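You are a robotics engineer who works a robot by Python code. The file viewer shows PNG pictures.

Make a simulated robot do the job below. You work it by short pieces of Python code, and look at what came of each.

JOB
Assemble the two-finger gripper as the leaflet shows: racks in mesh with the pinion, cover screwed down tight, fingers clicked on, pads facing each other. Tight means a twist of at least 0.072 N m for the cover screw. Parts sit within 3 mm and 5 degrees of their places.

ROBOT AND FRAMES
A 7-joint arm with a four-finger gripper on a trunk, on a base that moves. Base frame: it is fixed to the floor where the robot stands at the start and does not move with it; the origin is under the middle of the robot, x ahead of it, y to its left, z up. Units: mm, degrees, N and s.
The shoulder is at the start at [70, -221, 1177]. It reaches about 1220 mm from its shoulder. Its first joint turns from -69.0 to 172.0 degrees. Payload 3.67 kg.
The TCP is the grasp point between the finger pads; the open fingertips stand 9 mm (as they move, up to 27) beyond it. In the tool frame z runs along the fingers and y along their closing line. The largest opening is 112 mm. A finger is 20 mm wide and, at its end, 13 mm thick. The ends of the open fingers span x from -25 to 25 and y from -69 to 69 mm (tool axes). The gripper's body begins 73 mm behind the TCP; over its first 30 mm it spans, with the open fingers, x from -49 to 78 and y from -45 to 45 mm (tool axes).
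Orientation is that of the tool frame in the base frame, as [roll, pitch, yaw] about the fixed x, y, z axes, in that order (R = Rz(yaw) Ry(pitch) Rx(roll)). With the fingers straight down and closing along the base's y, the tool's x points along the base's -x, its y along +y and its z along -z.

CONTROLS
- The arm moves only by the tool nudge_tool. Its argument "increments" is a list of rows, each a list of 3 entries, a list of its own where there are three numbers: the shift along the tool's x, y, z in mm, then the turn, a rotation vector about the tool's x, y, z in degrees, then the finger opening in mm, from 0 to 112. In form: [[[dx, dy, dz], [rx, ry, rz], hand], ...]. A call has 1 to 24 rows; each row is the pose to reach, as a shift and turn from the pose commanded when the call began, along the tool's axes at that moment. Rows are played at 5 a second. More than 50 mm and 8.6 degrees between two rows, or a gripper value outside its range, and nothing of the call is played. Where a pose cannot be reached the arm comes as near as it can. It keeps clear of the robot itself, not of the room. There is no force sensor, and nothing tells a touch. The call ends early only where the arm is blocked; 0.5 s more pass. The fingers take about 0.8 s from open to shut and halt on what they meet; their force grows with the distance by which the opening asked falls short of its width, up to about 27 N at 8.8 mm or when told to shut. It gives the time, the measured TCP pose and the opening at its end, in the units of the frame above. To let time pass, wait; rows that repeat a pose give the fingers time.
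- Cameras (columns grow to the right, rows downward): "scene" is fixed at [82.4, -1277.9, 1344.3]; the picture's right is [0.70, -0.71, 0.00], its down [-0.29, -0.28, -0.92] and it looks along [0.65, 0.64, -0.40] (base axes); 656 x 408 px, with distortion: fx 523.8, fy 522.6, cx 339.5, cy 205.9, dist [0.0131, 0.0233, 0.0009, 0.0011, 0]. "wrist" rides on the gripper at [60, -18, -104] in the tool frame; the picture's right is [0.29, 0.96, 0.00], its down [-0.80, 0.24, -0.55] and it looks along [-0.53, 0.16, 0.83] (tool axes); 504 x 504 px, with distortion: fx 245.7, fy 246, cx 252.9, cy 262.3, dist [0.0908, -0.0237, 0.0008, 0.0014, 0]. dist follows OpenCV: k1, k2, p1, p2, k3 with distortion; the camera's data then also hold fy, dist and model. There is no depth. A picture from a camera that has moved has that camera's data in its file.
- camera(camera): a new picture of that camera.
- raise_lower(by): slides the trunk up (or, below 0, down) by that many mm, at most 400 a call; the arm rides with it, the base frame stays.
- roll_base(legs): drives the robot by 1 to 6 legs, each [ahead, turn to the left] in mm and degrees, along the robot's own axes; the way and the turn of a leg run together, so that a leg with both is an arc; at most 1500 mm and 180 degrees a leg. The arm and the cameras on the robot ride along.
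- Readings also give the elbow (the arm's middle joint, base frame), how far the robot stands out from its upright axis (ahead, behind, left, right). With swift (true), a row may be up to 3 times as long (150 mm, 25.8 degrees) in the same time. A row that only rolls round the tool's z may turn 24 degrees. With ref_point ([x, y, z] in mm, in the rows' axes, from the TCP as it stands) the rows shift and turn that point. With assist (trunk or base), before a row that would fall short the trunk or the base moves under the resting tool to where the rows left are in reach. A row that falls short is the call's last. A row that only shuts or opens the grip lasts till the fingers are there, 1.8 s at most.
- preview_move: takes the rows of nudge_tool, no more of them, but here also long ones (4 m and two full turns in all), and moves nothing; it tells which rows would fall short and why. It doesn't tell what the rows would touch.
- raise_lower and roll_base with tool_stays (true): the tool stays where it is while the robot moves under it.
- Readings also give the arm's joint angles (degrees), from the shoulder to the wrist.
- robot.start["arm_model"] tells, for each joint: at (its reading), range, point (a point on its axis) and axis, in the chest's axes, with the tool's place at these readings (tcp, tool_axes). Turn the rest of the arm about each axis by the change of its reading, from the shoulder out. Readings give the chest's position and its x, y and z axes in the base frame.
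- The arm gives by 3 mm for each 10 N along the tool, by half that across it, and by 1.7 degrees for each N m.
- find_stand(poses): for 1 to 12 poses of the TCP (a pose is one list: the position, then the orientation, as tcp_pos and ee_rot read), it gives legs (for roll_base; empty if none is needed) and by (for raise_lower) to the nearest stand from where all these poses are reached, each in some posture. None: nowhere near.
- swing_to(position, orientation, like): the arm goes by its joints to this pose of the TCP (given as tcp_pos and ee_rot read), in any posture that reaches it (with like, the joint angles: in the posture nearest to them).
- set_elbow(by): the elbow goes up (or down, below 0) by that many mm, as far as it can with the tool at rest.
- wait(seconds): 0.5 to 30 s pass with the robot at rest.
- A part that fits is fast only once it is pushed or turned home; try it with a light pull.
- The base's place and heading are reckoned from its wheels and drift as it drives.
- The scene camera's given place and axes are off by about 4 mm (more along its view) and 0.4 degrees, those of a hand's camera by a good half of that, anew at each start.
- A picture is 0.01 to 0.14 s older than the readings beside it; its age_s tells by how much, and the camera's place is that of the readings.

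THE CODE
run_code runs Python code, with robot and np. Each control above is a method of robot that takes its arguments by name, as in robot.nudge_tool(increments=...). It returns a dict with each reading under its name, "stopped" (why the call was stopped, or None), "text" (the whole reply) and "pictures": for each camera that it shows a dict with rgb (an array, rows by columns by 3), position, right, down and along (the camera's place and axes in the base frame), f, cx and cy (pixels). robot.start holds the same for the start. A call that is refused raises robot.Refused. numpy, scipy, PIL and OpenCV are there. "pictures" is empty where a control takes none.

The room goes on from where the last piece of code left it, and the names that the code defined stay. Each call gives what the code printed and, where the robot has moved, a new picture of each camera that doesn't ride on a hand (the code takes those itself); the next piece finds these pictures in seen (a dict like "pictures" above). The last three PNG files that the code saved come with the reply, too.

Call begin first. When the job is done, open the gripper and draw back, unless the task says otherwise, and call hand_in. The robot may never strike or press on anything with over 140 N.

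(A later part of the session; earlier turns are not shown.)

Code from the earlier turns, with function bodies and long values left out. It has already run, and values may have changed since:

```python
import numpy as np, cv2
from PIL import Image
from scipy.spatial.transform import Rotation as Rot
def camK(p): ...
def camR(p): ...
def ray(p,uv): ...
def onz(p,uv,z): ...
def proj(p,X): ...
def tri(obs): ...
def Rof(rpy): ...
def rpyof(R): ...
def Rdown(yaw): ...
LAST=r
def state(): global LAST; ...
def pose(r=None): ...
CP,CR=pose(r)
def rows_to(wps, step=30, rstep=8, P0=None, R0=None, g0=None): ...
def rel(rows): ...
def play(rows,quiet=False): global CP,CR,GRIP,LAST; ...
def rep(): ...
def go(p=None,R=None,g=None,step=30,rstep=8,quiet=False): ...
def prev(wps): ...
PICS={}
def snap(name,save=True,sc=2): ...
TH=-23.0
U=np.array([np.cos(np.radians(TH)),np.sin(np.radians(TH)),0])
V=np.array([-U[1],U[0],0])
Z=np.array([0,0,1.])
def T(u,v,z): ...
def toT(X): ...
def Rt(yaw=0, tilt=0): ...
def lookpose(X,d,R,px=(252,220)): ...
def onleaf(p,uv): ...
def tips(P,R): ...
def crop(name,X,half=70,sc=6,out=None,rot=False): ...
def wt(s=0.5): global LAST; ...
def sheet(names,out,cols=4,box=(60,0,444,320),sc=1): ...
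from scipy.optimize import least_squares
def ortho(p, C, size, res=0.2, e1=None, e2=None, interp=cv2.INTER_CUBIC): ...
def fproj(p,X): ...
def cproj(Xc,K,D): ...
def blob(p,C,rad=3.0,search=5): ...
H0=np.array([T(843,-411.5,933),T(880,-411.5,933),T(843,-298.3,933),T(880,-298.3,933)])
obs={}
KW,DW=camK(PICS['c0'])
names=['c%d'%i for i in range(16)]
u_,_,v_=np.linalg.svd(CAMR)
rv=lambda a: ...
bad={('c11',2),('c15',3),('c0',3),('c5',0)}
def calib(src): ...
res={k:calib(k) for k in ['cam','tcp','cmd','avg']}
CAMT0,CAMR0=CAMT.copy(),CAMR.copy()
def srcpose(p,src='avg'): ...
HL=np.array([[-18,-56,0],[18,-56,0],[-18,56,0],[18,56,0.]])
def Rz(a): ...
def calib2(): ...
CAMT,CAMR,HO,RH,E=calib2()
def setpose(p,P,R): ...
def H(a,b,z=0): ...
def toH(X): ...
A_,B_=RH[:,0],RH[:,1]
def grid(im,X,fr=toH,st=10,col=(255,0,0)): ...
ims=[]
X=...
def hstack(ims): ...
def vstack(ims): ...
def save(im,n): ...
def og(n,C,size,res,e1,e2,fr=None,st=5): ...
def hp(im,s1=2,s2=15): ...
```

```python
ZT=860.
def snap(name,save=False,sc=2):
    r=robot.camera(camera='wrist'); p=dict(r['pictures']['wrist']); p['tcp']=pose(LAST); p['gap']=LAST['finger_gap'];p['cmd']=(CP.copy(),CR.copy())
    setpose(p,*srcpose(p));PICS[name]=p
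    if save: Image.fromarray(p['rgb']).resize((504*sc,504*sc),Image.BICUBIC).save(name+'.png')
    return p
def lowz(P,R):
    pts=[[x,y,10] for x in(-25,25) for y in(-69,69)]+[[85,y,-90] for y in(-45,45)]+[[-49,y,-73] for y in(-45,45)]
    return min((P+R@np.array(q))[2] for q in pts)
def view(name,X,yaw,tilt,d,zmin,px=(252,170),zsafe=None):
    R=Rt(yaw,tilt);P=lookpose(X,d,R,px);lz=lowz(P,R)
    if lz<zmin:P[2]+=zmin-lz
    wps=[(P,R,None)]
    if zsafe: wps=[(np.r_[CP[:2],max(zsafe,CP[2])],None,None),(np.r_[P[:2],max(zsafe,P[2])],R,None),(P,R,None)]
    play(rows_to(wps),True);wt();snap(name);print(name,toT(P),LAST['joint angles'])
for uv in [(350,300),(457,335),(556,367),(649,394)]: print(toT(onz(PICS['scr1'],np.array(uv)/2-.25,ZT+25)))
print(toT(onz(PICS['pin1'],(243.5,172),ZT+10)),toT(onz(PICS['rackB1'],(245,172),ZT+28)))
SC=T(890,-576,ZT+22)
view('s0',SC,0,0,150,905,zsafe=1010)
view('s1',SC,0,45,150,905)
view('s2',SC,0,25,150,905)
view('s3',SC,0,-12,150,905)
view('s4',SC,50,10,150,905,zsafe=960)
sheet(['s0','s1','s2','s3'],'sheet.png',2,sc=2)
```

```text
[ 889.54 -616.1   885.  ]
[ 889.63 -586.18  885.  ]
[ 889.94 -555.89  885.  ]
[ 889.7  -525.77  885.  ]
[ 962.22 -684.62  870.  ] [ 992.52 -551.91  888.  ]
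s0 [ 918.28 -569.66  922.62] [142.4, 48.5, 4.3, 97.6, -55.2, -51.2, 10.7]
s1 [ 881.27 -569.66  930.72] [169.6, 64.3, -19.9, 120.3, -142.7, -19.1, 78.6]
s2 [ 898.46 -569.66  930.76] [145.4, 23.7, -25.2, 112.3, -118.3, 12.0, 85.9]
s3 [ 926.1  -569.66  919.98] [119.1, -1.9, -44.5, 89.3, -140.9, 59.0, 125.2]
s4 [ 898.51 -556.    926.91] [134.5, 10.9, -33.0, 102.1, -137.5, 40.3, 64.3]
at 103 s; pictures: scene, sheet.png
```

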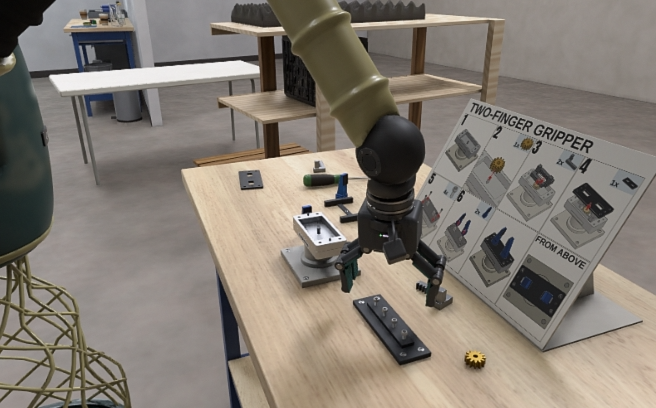

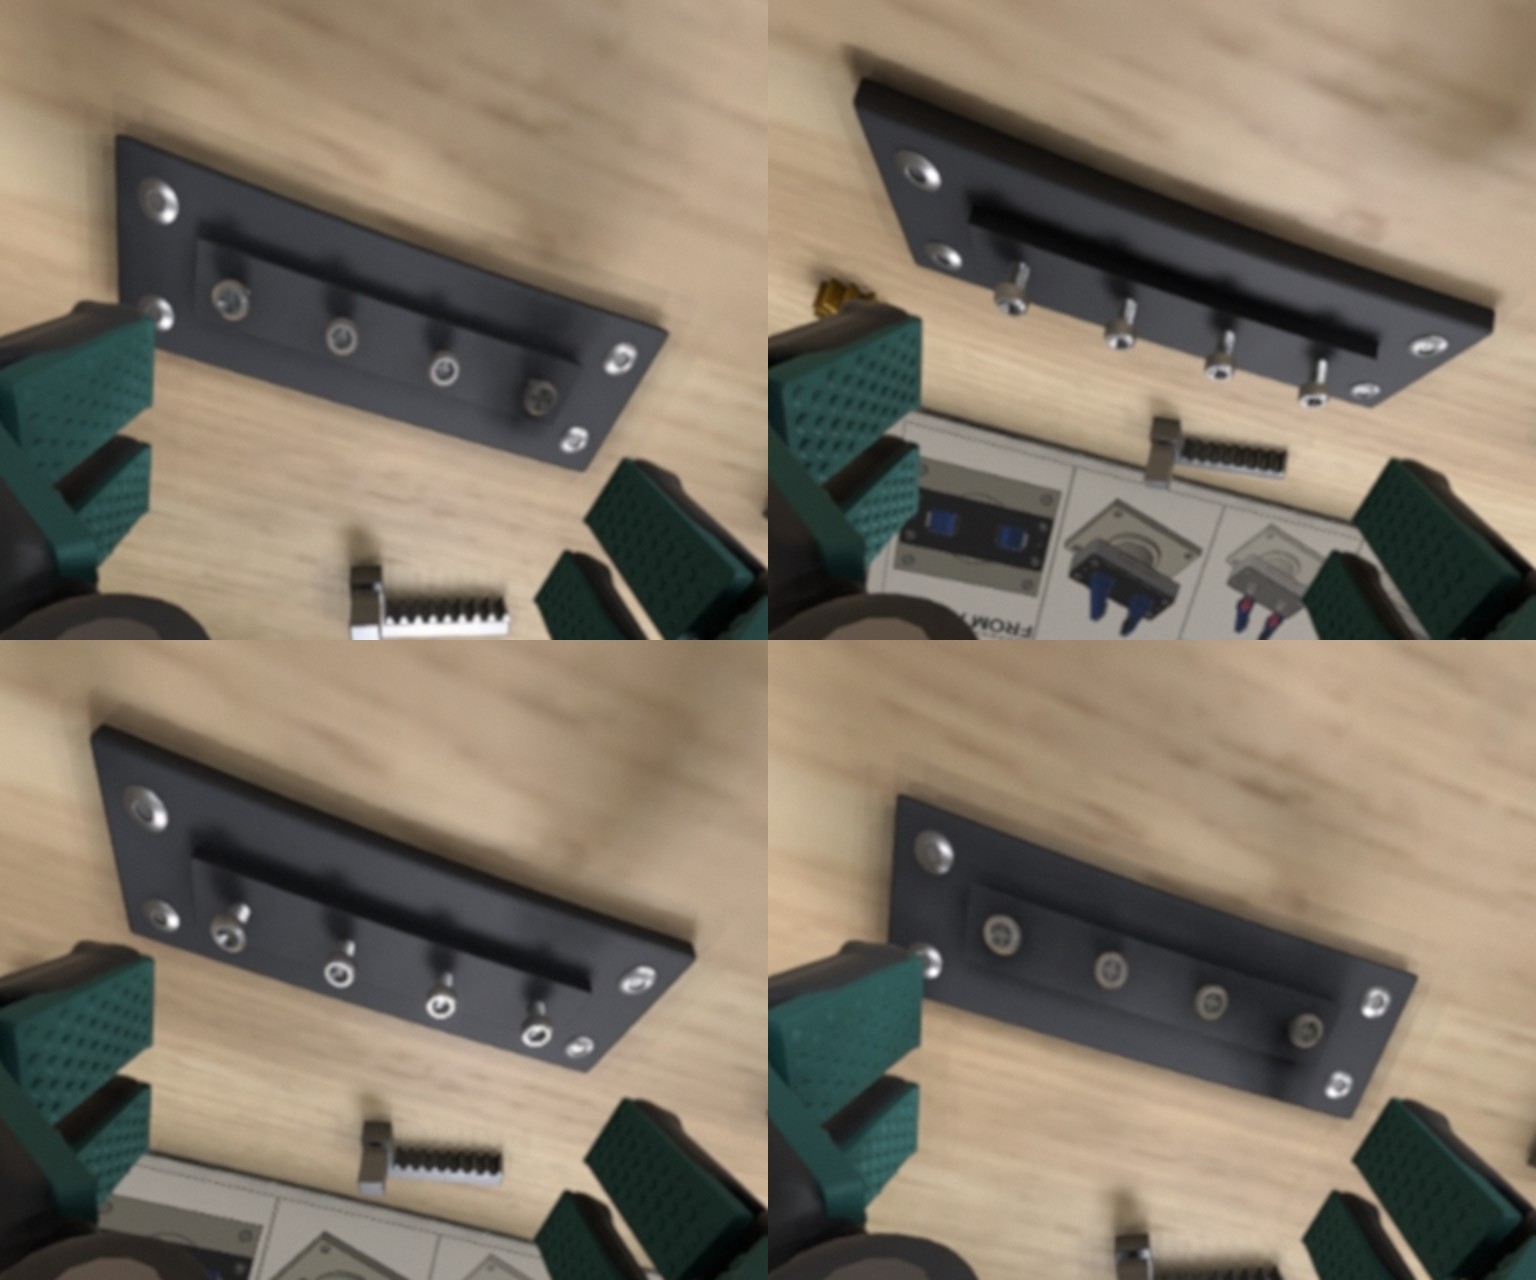

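```python
def woodmask(im):
    f=cv2.GaussianBlur(im.astype(np.float32),(0,0),1.0);r_,g_,b_=f[...,0],f[...,1],f[...,2]
    return (r_>95)&((r_-b_)/(r_+1)>0.12)&((r_-b_)/(r_+1)<0.5)&(r_>g_)&(g_>b_)
_st=np.array([PICS[n]['rgb'] for n in names]).astype(np.float32)
GM112=cv2.dilate((_st.mean(3).max(0)<105).astype(np.uint8),np.ones((9,9)))>0; GM112[345:]=True
def tableortho(p,C,size,res=0.4):
    im,X=ortho(p,C,size,res);uv=fproj(p,X.reshape(-1,3)).reshape(X.shape[:2]+(2,)).astype(np.float32)
    m=woodmask(p['rgb']);m[340:]=False
    if p['gap']>105:m&=~GM112
    m=cv2.erode(m.astype(np.uint8),np.ones((5,5)),borderValue=0)
    Xc=(X-p['position'])@camR(p)
    M=(cv2.remap(m,uv[...,0],uv[...,1],cv2.INTER_NEAREST)>0)&(np.hypot(Xc[...,0],Xc[...,1])<1.4*Xc[...,2])
    g=np.log(im.astype(np.float32).mean(2)+5);Mf=M.astype(np.float32)
    bl=lambda s_:cv2.GaussianBlur(g*Mf,(0,0),s_/res)/(cv2.GaussianBlur(Mf,(0,0),s_/res)+1e-4)
    return (bl(0.6)-bl(2.5))*Mf,M,X
def ties(ns,C,size=(300,300),res=0.4,hw=30,sr=10,thr=0.8):
    O={n:tableortho(PICS[n],np.r_[C[:2],ZT],size,res) for n in ns};out=[]
    ny,nx=O[ns[0]][1].shape
    for i,a in enumerate(ns):
        for b in ns[i+1:]:
            ga,Ma,X=O[a];gb,Mb,_=O[b]
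            for y in range(hw+sr,ny-hw-sr,40):
                for x in range(hw+sr,nx-hw-sr,40):
                    if not Ma[y-hw:y+hw+1,x-hw:x+hw+1].all() or not Mb[y-hw-3:y+hw+4,x-hw-3:x+hw+4].all():continue
                    c=cv2.matchTemplate(gb[y-hw-sr:y+hw+sr+1,x-hw-sr:x+hw+sr+1],ga[y-hw:y+hw+1,x-hw:x+hw+1],cv2.TM_CCOEFF_NORMED)
                    j,k=np.unravel_index(c.argmax(),c.shape)
                    if c.max()<thr or min(j,k)==0 or max(j,k)==2*sr:continue
                    gr=np.array([c[j,k+1]-c[j,k-1],c[j+1,k]-c[j-1,k]])/2
                    hxy=(c[j+1,k+1]+c[j-1,k-1]-c[j+1,k-1]-c[j-1,k+1])/4
                    Hs=-np.array([[c[j,k+1]+c[j,k-1]-2*c[j,k],hxy],[hxy,c[j+1,k]+c[j-1,k]-2*c[j,k]]])
                    if np.linalg.eigvalsh(Hs).min()<1e-3:continue
                    d=np.linalg.solve(Hs,gr)
                    if np.abs(d).max()>1.5:continue
                    Xb=X[y,x]+(-V*(k-sr+d[0])-U*(j-sr+d[1]))*res
                    Wt=np.linalg.cholesky(Hs/(1.02-c.max())*6).T@np.array([-V,-U])/res
                    out.append((a,b,X[y,x].copy(),Xb,Wt))
    return out
def refine(ns,C,fixed=(),verbose=True,**kw):
    global ZL
    ts=ties(ns,C,**kw)
    if len(ts)<3: print('few ties',len(ts));return
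    ia=np.array([ns.index(t[0]) for t in ts]);ib=np.array([ns.index(t[1]) for t in ts]);Wt=np.array([t[4] for t in ts])
    da=np.array([(t[2]-PICS[t[0]]['position'])@PICS[t[0]]['R'] for t in ts]);db=np.array([(t[3]-PICS[t[1]]['position'])@PICS[t[1]]['R'] for t in ts])
    pri=[(PICS[n]['P'],PICS[n]['R']) if n in fixed else srcpose(PICS[n]) for n in ns]
    P0=np.array([a for a,b in pri]);R0=np.array([b for a,b in pri])
    sg=np.array([[.01]*3+[.002]*3 if n in fixed else [.45]*3+[.08]*3 for n in ns])
    def f(x):
        E=x[1:].reshape(-1,6)*sg;z=ZT+x[0]*0.5;R=Rot.from_rotvec(np.radians(E[:,3:])).as_matrix()@R0;c=P0+E[:,:3]+R@CAMT
        def hit(i,d):
            d=np.einsum('nij,nj->ni',R[i],d);return c[i]+d*((z-c[i,2])/d[:,2])[:,None]
        r=np.einsum('nij,nj->ni',Wt,hit(ia,da)-hit(ib,db));r=r/(1+(r**2).sum(1,keepdims=True)/4)**.25
        return np.r_[x,r.ravel()]
    s_=least_squares(f,np.zeros(1+6*len(ns)));E=s_.x[1:].reshape(-1,6)*sg;ZL=ZT+s_.x[0]*.5
    for i,n in enumerate(ns):
        setpose(PICS[n],P0[i]+E[i,:3],rv(E[i,3:])@R0[i])
        if verbose and n not in fixed:print(n,E[i],int((ia==i).sum()+(ib==i).sum()))
    if verbose:print('table z',round(ZL,2),'rms',np.sqrt(np.mean(s_.fun[1+6*len(ns):]**2)).round(2))
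refine(['s0','s1','s2','s3','s4','scr1','pin1','rackB1'],T(920,-590,ZT),size=(330,330))
save(vstack([og('s3',T(890,-571,885),(130,24),0.1,-V,-U,toT),og('s0',T(890,-571,885),(130,24),0.1,-V,-U,toT),og('s1',T(889.7,-571,877),(130,36),0.1,-V,-Z,toT),og('s2',T(889.7,-571,877),(130,36),0.1,-V,-Z,toT)]),'o.png')
```

```text
s0 [-0.12  0.35 -0.34 -0.01 -0.01  0.01] 197
s1 [-0.02 -0.27 -0.41  0.01  0.   -0.01] 114
s2 [ 0.31  0.66  0.31  0.09  0.01 -0.03] 183
s3 [-0.51  0.2   0.21  0.01  0.08 -0.  ] 174
s4 [-0.07  0.39 -0.09 -0.    0.05  0.04] 140
scr1 [-0.27 -1.18 -0.18 -0.01  0.05  0.  ] 196
pin1 [ 0.36 -0.11  0.08 -0.04 -0.    0.06] 59
rackB1 [ 0.31 -0.04  0.05 -0.03 -0.03 -0.09] 119
table z 860.46 rms 0.36
at 103 s; pictures: o.png
```

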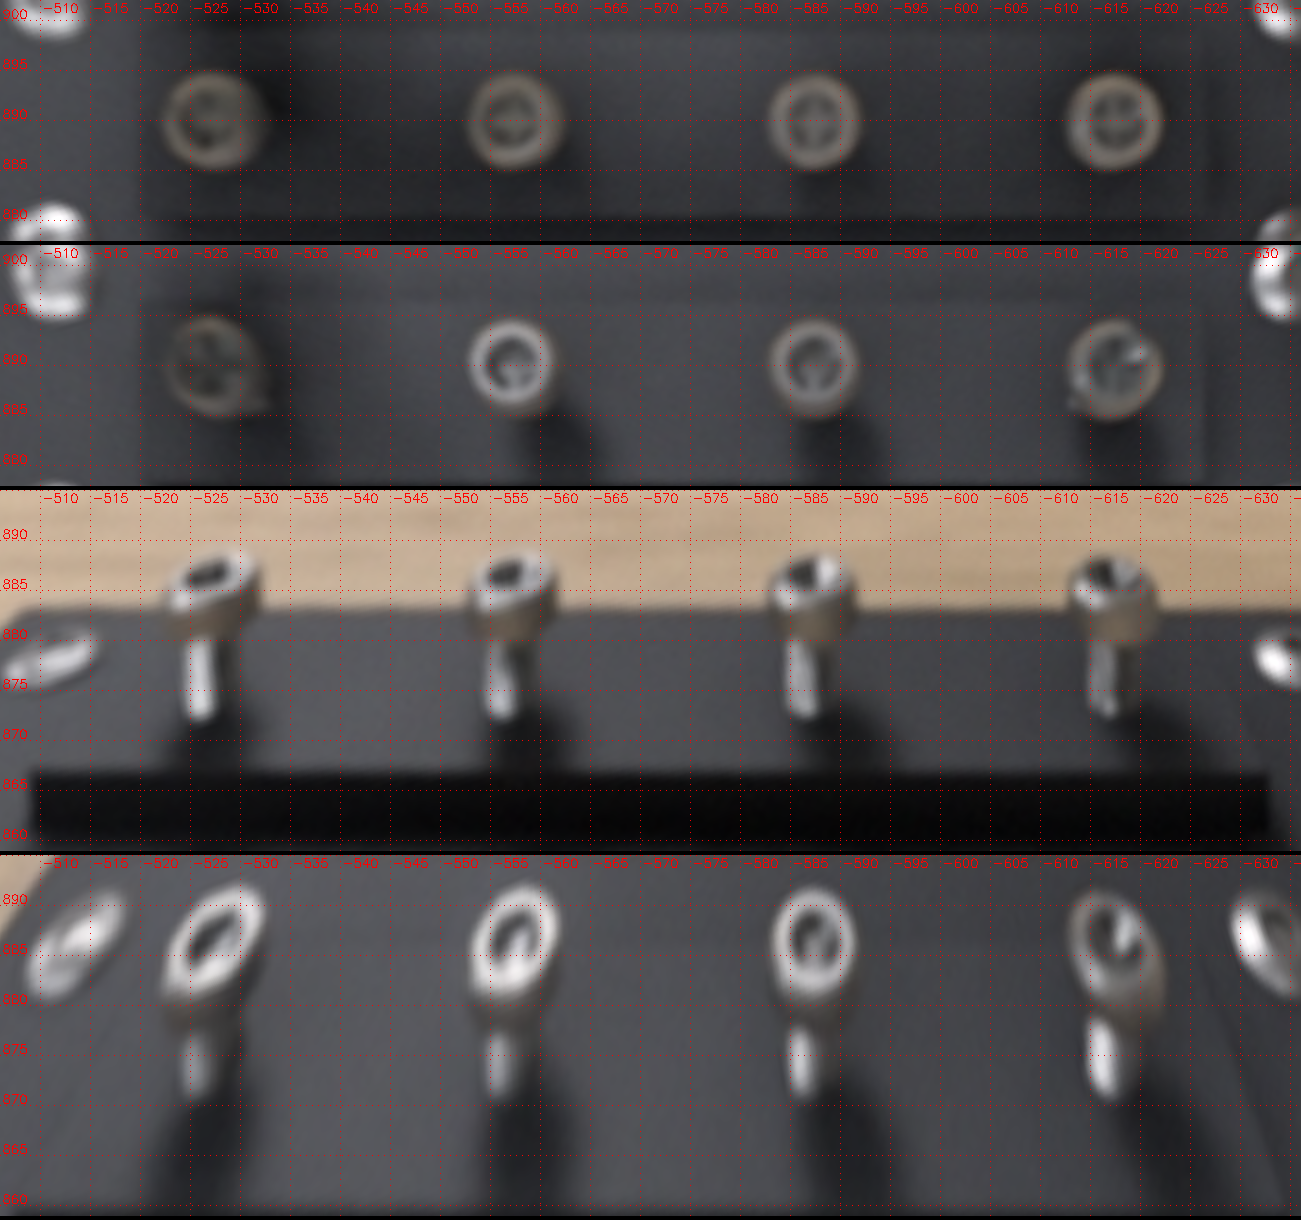

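```python
ZT=860.3
def swing(P,R,like):
    global CP,CR,LAST
    LAST=robot.swing_to(position=list(map(float,P)),orientation=list(map(float,rpyof(R))),like=like)
    CP,CR=np.array(P,float),R.copy()
    if LAST['stopped']:print(LAST['text']);CP,CR=pose()
    rep()
go(CP+Z*120);go(T(800,-500,1150),Rt(0,0))
swing(T(800,-500,1150),Rt(0,0),[160,30,0,115,-35,-50,15])
PC=T(962,-685,ZT+8)
view('p0',PC,0,-10,140,885,zsafe=1000)
view('p1',PC,0,25,140,885)
view('p2',PC,-50,0,140,885,zsafe=930)
RB=T(995,-530,ZT+15)
view('rb0',RB,-20,-8,145,905,zsafe=940)
view('rb1',RB,-20,22,145,905)
view('rb2',RB,-90,10,145,905)
sheet(['p0','p1','p2','rb0','rb1','rb2'],'sheet.png',3,box=(130,50,380,300),sc=2.4)
```

```text
tcp [ 608.9 -864.4 1048.8] err [-0.94 -1.52  1.89] rot err [-0. -0.  0.] gap 111.6 q [142.1, 5.4, -38.2, 101.3, -141.6, 50.5, 69.1]
tcp [ 539.9 -774.  1151. ] err [-1.14 -1.16  1.  ] rot err [0.22 0.01 0.1 ] gap 111.6 q [146.5, -14.3, -50.1, 113.4, -140.1, 60.0, 115.2]
tcp [ 540.3 -772.9 1149.5] err [-0.74 -0.06 -0.5 ] rot err [ 0.09 -0.04  0.2 ] gap 111.6 q [167.6, 15.2, -22.3, 113.5, -11.7, -49.6, -18.2]
p0 [ 997.37 -678.    899.19] [122.7, 29.4, -12.9, 67.1, -10.4, -60.0, -25.8]
p1 [ 976.57 -678.    909.17] [141.1, 41.7, -14.0, 91.9, -12.3, -17.7, -32.0]
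p2 [ 986.95 -703.85  899.19] [124.9, 25.8, -23.8, 73.1, 8.0, -48.4, 10.0]
rb0 [1029.29 -535.39  918.38] [125.8, 17.9, -14.0, 76.5, 1.1, -55.3, -3.6]
rb1 [1010.29 -528.47  923.64] [136.4, 17.7, -15.6, 100.1, 0.7, -11.7, -4.6]
rb2 [1001.67 -552.72  919.19] [124.1, 0.5, -33.4, 88.5, 27.9, -40.2, 48.4]
at 130 s; pictures: scene, sheet.png
```

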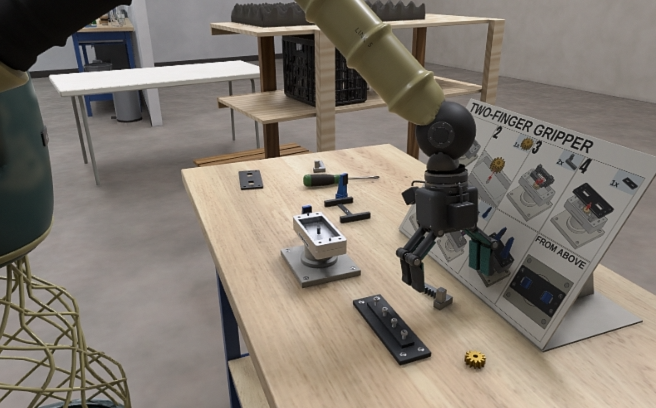

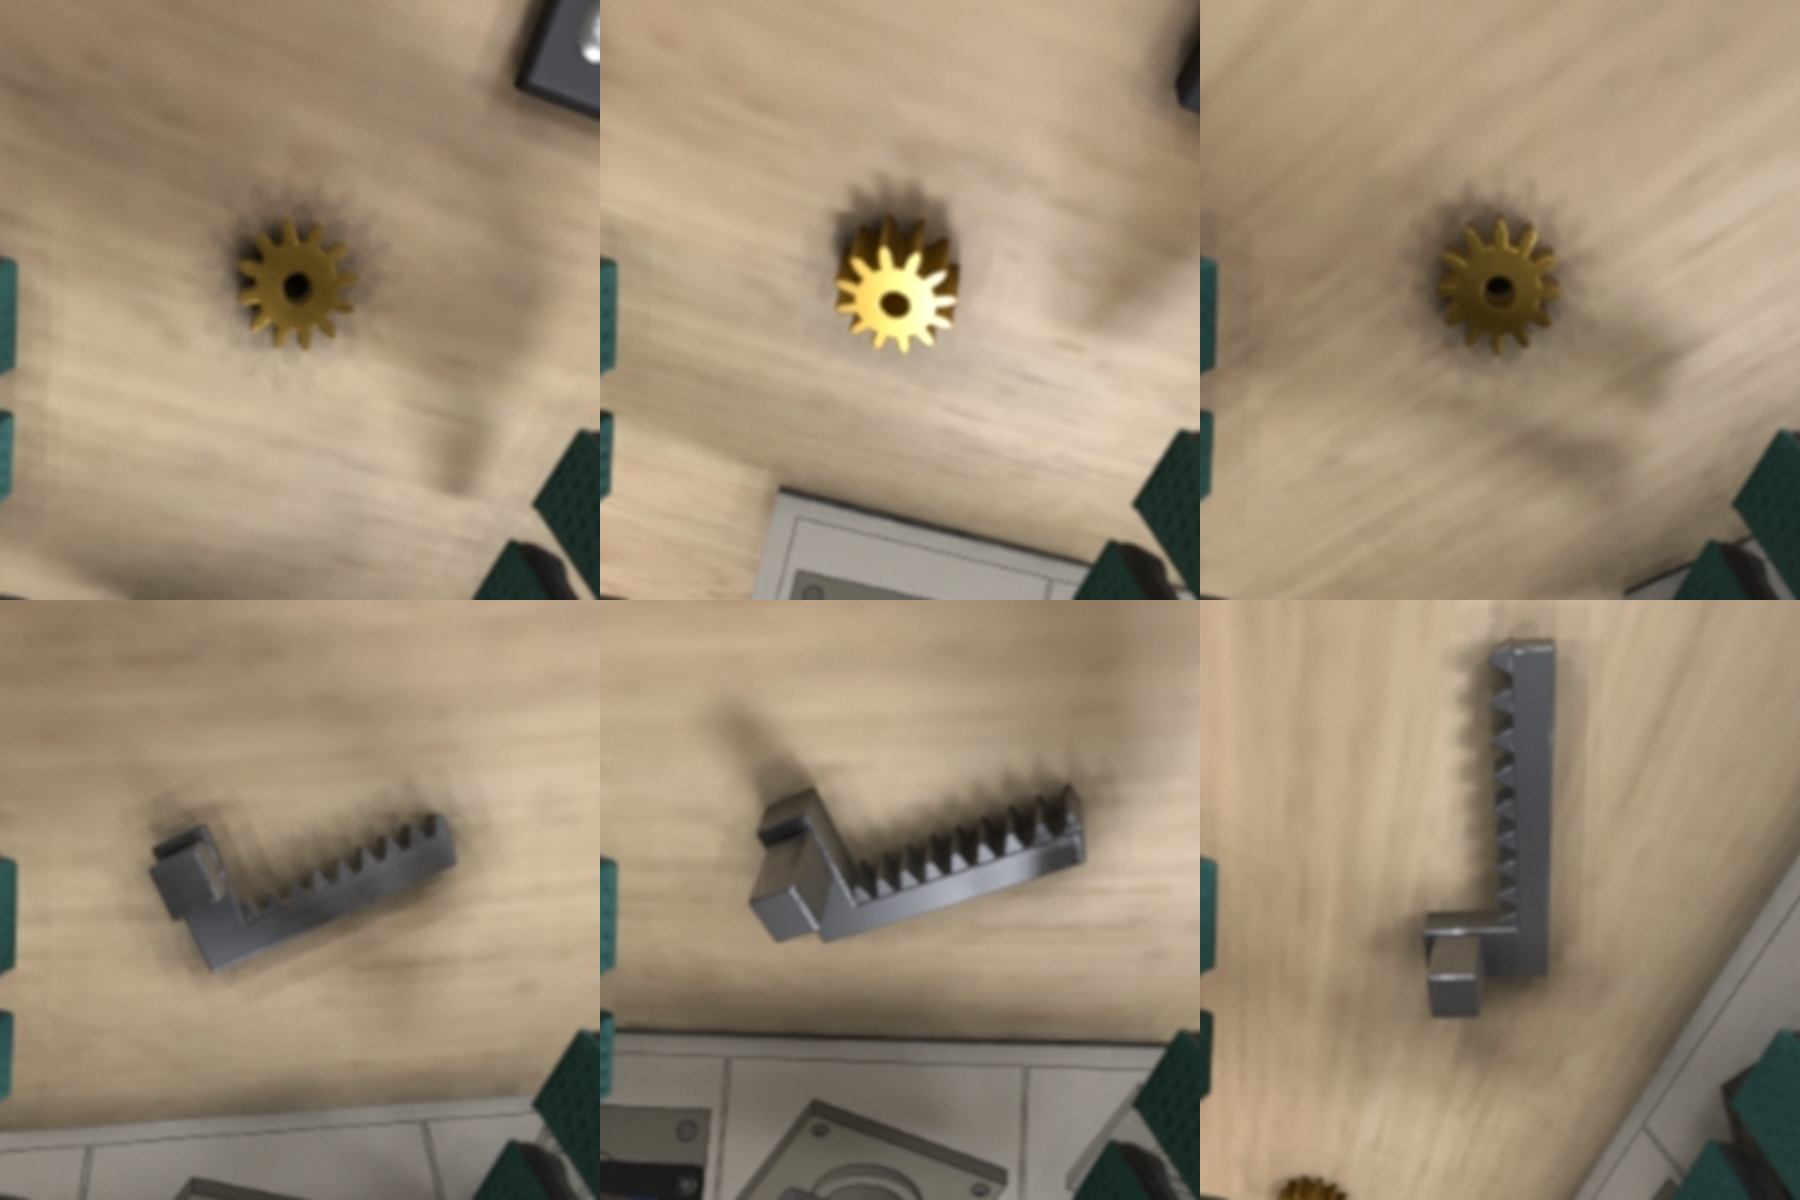

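```python
go(CP+Z*80-U*60,Rt(0,0))
refine(['s0','s3','s4','s2','pin1','rackB1','p0','p1','p2','rb0','rb1','rb2'],T(960,-600,ZT),size=(260,340))
save(vstack([hstack([og(n,T(962,-685,z),(40,40),0.1,-V,-U,toT) for n in ['p0','p1','p2','pin1']]) for z in (870.4,872.4)]),'o.png')
ang=np.radians(-20);e1=-(V*np.cos(ang)-U*np.sin(ang));
save(vstack([hstack([og(n,T(1000,-528,z),(80,56),0.14,-V,-U,toT,10) for n in ['rb0','rb1','rb2']]) for z in (872.4,892.4)]),'o2.png')
```

```text
tcp [ 651.3 -876.1  999. ] err [ 0.46  0.62 -0.19] rot err [ 0.07 -0.35 -0.2 ] gap 111.6 q [142.9, 19.6, -18.6, 95.3, -4.7, -43.5, -23.3]
s0 [-0.07  0.11 -0.52 -0.01 -0.05  0.04] 197
s3 [-0.44 -0.04  0.06  0.03  0.07  0.01] 172
s4 [-0.04  0.21 -0.24 -0.05  0.01  0.03] 155
s2 [ 0.48  0.38  0.23  0.09  0.03 -0.02] 188
pin1 [ 0.41 -0.31  0.09 -0.03 -0.    0.07] 163
rackB1 [ 0.29 -0.26 -0.02 -0.04 -0.03 -0.08] 156
p0 [-0.89  0.13 -0.38 -0.04  0.03 -0.  ] 145
p1 [ 0.21  0.37 -0.05 -0.01 -0.03 -0.05] 118
p2 [ 0.31 -0.65  0.08 -0.05  0.04 -0.01] 108
rb0 [-0.1   0.56  0.67  0.02  0.01 -0.01] 151
rb1 [-0.12 -0.18 -0.02 -0.01  0.03  0.01] 104
rb2 [-0.05 -0.32 -0.03 -0.01 -0.    0.02] 207
table z 860.47 rms 0.4
at 133 s; pictures: scene, o.png, o2.png
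```

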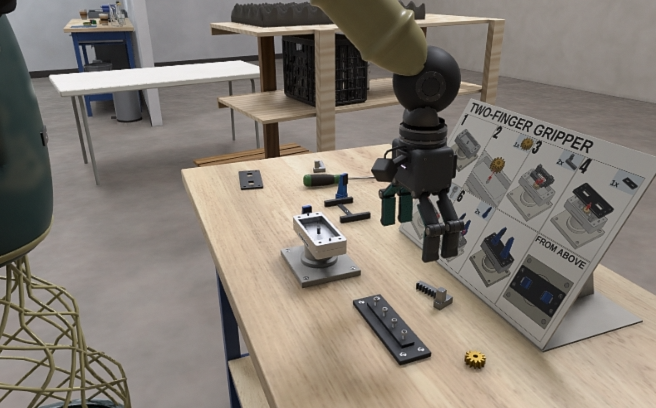

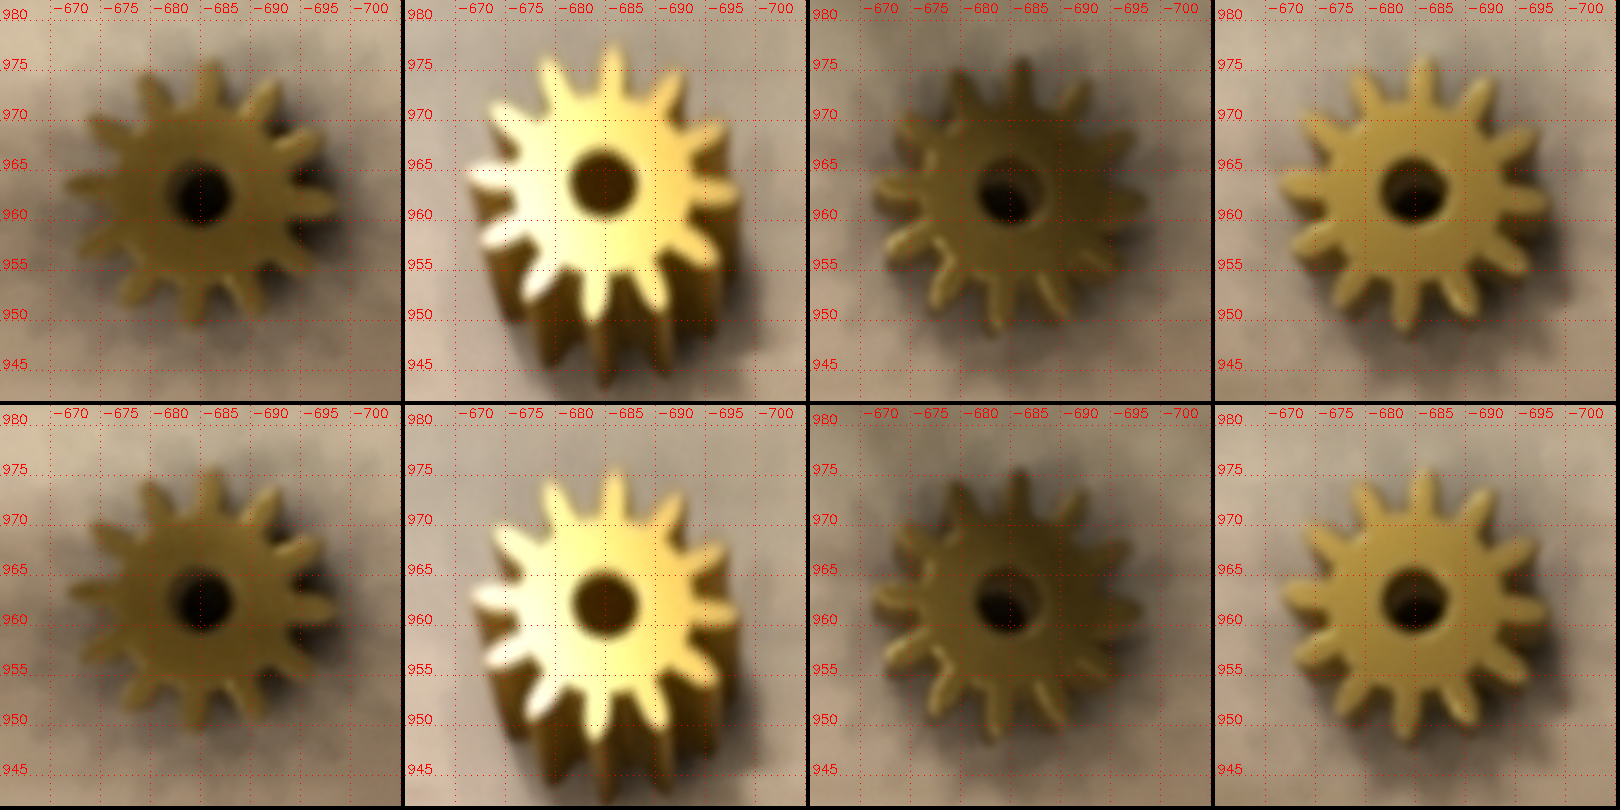

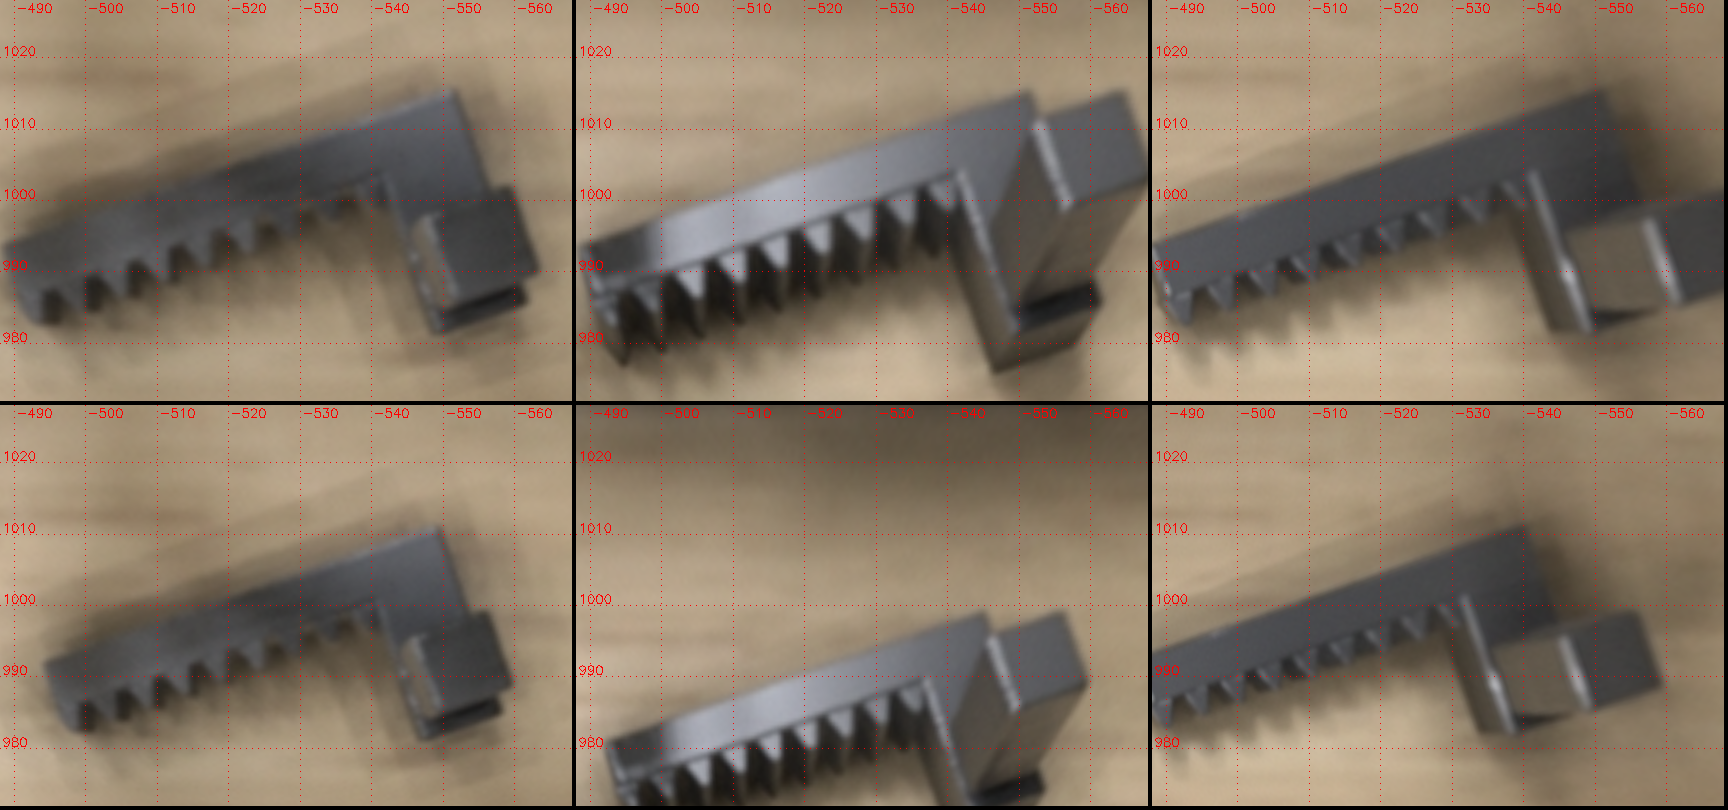

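```python
ZT=860.4
class Fr:
    def __init__(s,O,R): s.O=np.array(O,float);s.R=np.array(R,float)
    def __call__(s,*a): return s.O+np.array(a[0] if len(a)==1 else a,float)@s.R.T
    def inv(s,X): return (np.array(X,float)-s.O)@s.R
    x=property(lambda s:s.R[:,0]);y=property(lambda s:s.R[:,1]);z=property(lambda s:s.R[:,2])
# rack frame: origin under the post centre on the floor, x along the bar, bar on the -y side
FB=Fr(T(992.2,-551.8,ZT),Rz(TH+90+18.8))
def ogf(n,F,c,size,res,st=5,ax='xy'):
    e1,e2={'xy':(F.x,-F.y),'xz':(F.x,-F.z),'yz':(F.y,-F.z)}[ax]
    im,X=ortho(PICS[n],F(c),size,res,e1,e2);return grid(im,X,F.inv,st)
save(vstack([hstack([ogf(n,FB,(27,-8,12),(80,42),0.09),ogf(n,FB,(0,0,32),(24,42),0.09)]) for n in ['rb0','rb1','rb2']]),'o.png')
p=PICS['l3'];raw=lambda x,y:(503-(120+(x+.5)/4-.5),503-(140+(y+.5)/4-.5))
K_,D_=camK(p)
und=lambda L:cv2.undistortPoints(np.array([[raw(*a)] for a in L],float),K_,D_,None,K_)[:,0].astype(np.float32)
Hm=cv2.getPerspectiveTransform(und([(304,391),(735,488),(263,530),(708,634)]),np.float32([[-56,18],[56,18],[-56,-18],[56,-18]]))
xs=np.arange(-70,70,0.1);ys=np.arange(32,-32,-0.1);G=np.stack(np.meshgrid(xs,ys),-1)
q=cv2.perspectiveTransform(G.reshape(-1,1,2),np.linalg.inv(Hm))[:,0]
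uv=cproj(np.c_[(q-K_[:2,2])/np.diag(K_)[:2],np.ones(len(q))],K_,D_).reshape(G.shape).astype(np.float32)
im=cv2.remap(p['rgb'],uv[...,0],uv[...,1],cv2.INTER_CUBIC);im=(255*(im/255.)**0.55).astype(np.uint8)
save(grid(im,np.dstack([G,G[...,:1]*0]),lambda X:X,10),'o2.png')
```

```text
at 133 s; pictures: o.png, o2.png
```

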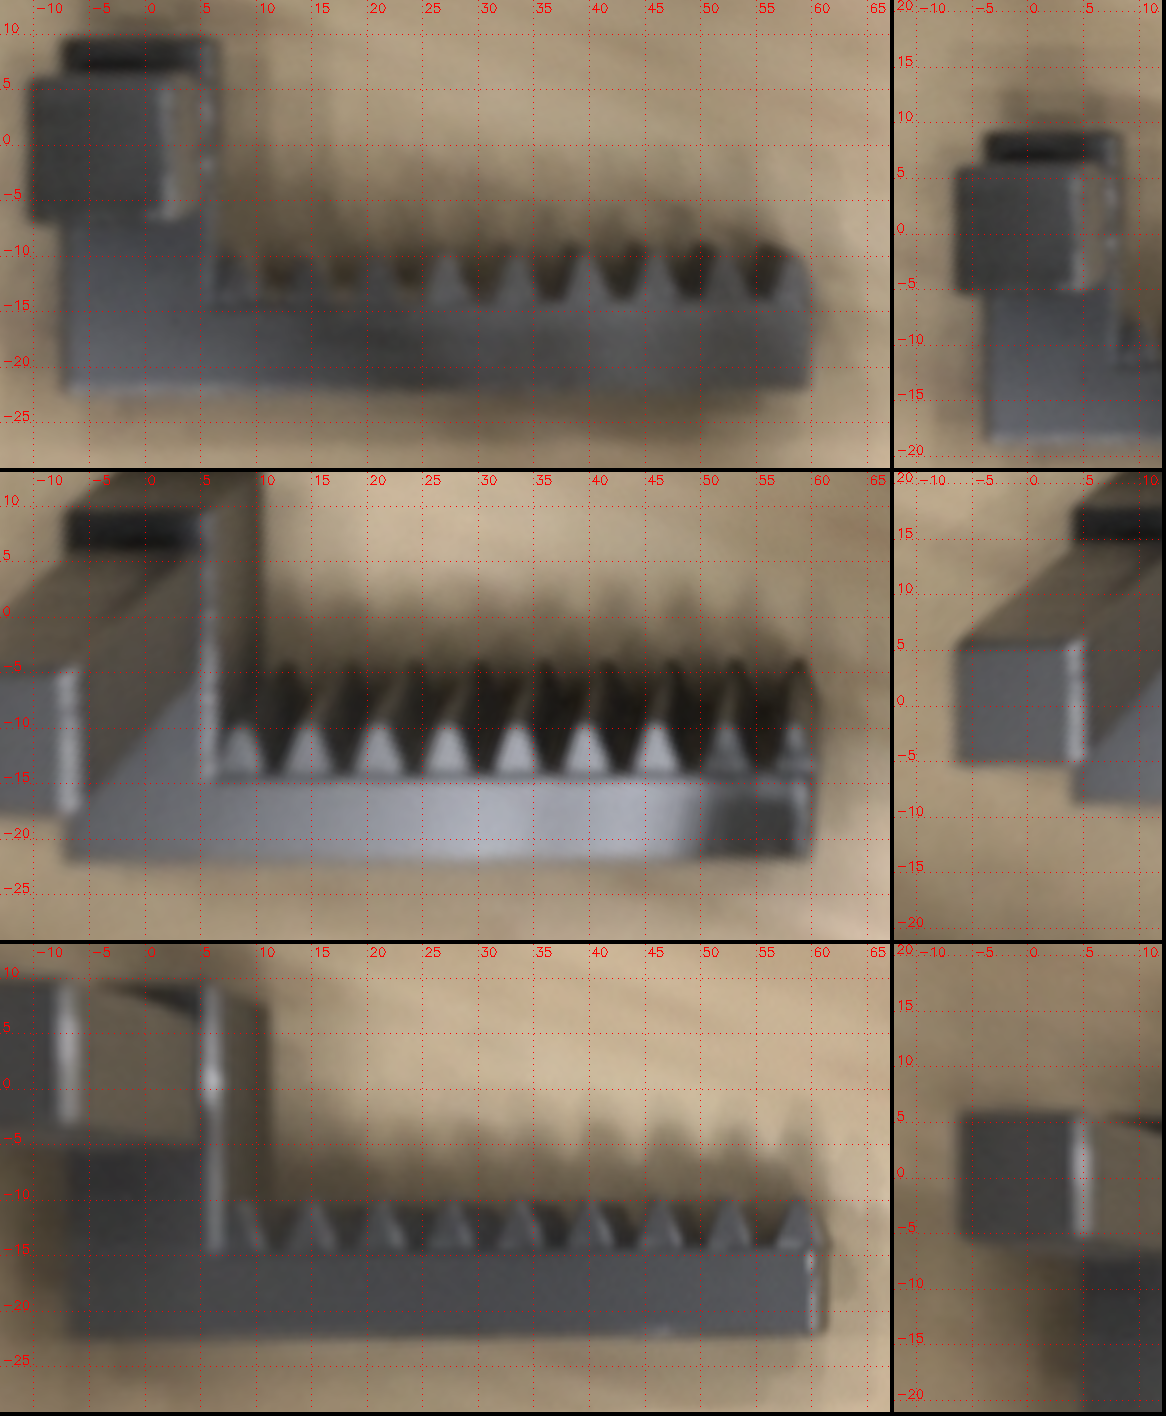

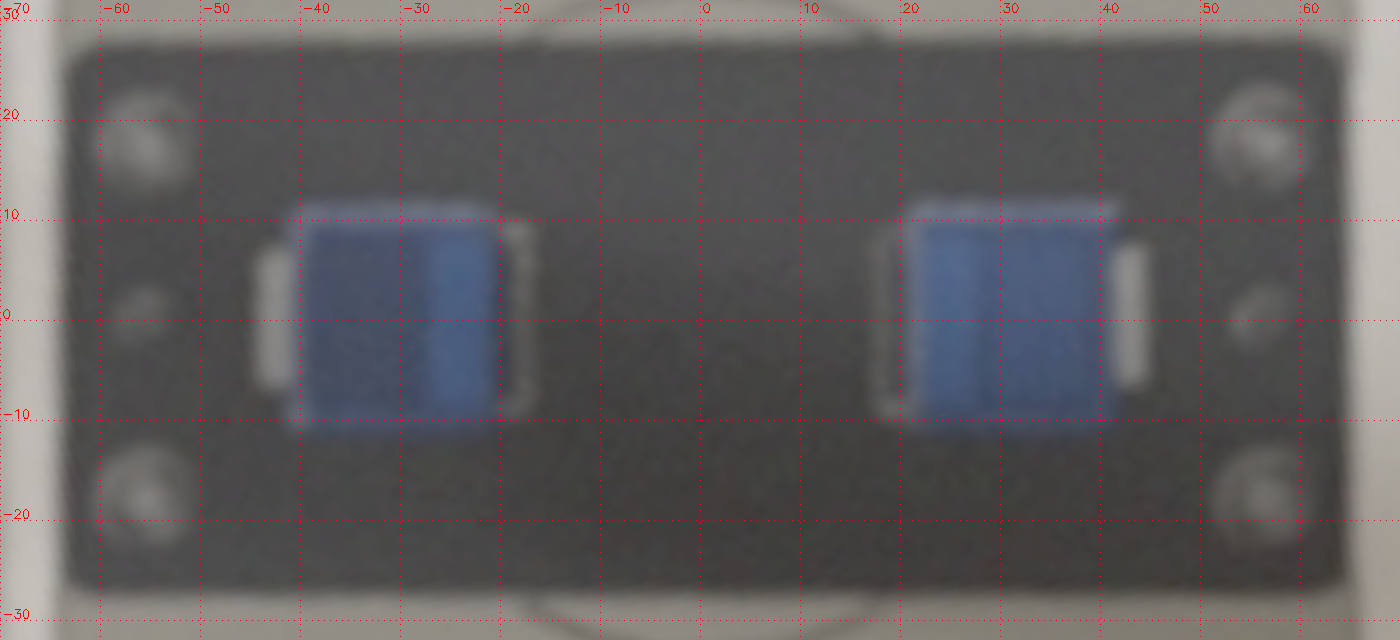

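```python
print(toT(onz(PICS['sd1'],(396,146),ZT+32)),toT(onz(PICS['H1'],(324,214),ZT+10)),toT(onz(PICS['cov1'],(246,180),ZT+4)))
F1=T(880,-222,ZT+25);F2=T(1021,-66,ZT+25);RA=T(1030,150,ZT+12);CV=T(846,132,ZT+3)
view('f10',F1,0,-10,175,965,zsafe=1010)
view('f11',F1,0,30,175,965)
view('f12',F1,-70,30,165,965)
view('f20',F2,-10,-10,165,935,zsafe=1000)
view('f21',F2,-10,35,150,935)
view('f22',F2,60,30,150,935)
view('ra0',RA,0,-8,145,905,zsafe=980)
view('ra1',RA,0,22,145,905)
view('ra2',RA,70,10,145,905)
view('cv0',CV,0,-10,150,885,zsafe=960)
view('cv1',CV,0,30,150,885)
view('cv2',CV,70,10,160,885)
sheet(['f10','f11','f12','f20','f21','f22','ra0','ra1','ra2','cv0','cv1','cv2'],'sheet.png',3,box=(100,50,400,290),sc=1.8)
```

```text
[1032.51  128.07  892.4 ] [1011.9  -85.1  870.4] [848.26 132.1  864.4 ]
f10 [ 913.71 -217.31  979.19] [142.2, -3.3, -1.9, 106.4, 5.4, -45.8, -4.3]
f11 [ 867.25 -217.31  986.16] [152.3, 0.3, 1.3, 133.5, 6.3, 11.2, -6.2]
f12 [ 882.98 -214.55  986.16] [145.5, 2.0, 15.5, 120.2, 113.2, 44.1, -41.9]
f20 [1055.6   -66.67  949.19] [115.2, 17.4, 46.1, 79.7, 132.4, 69.2, -129.3]
f21 [1021.97  -59.74  957.53] [136.0, 1.3, 23.2, 110.2, 76.5, 29.5, -62.9]
f22 [1017.6   -59.21  956.16] [136.3, 2.8, 10.4, 104.2, 46.1, -21.6, -97.6]
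ra0 [1064.06  156.67  918.38] [114.2, -8.9, 36.3, 63.8, -28.4, -64.9, 40.6]
ra1 [1043.84  156.67  923.64] [130.3, -17.9, 24.9, 88.2, -43.8, -26.6, 65.2]
ra2 [1031.51  173.63  919.19] [113.8, 1.8, 49.5, 80.6, -52.7, -49.4, -11.7]
cv0 [880.9  138.34 899.19] [125.4, -5.6, 37.8, 95.5, -30.0, -48.6, 52.8]
cv1 [850.18 138.34 912.71] [131.6, -7.0, 43.1, 117.9, -104.2, -42.0, 126.0]
cv2 [846.46 149.86 917.51] [120.7, 7.4, 51.7, 109.3, -68.9, -41.9, 14.5]
at 173 s; pictures: scene, sheet.png
```

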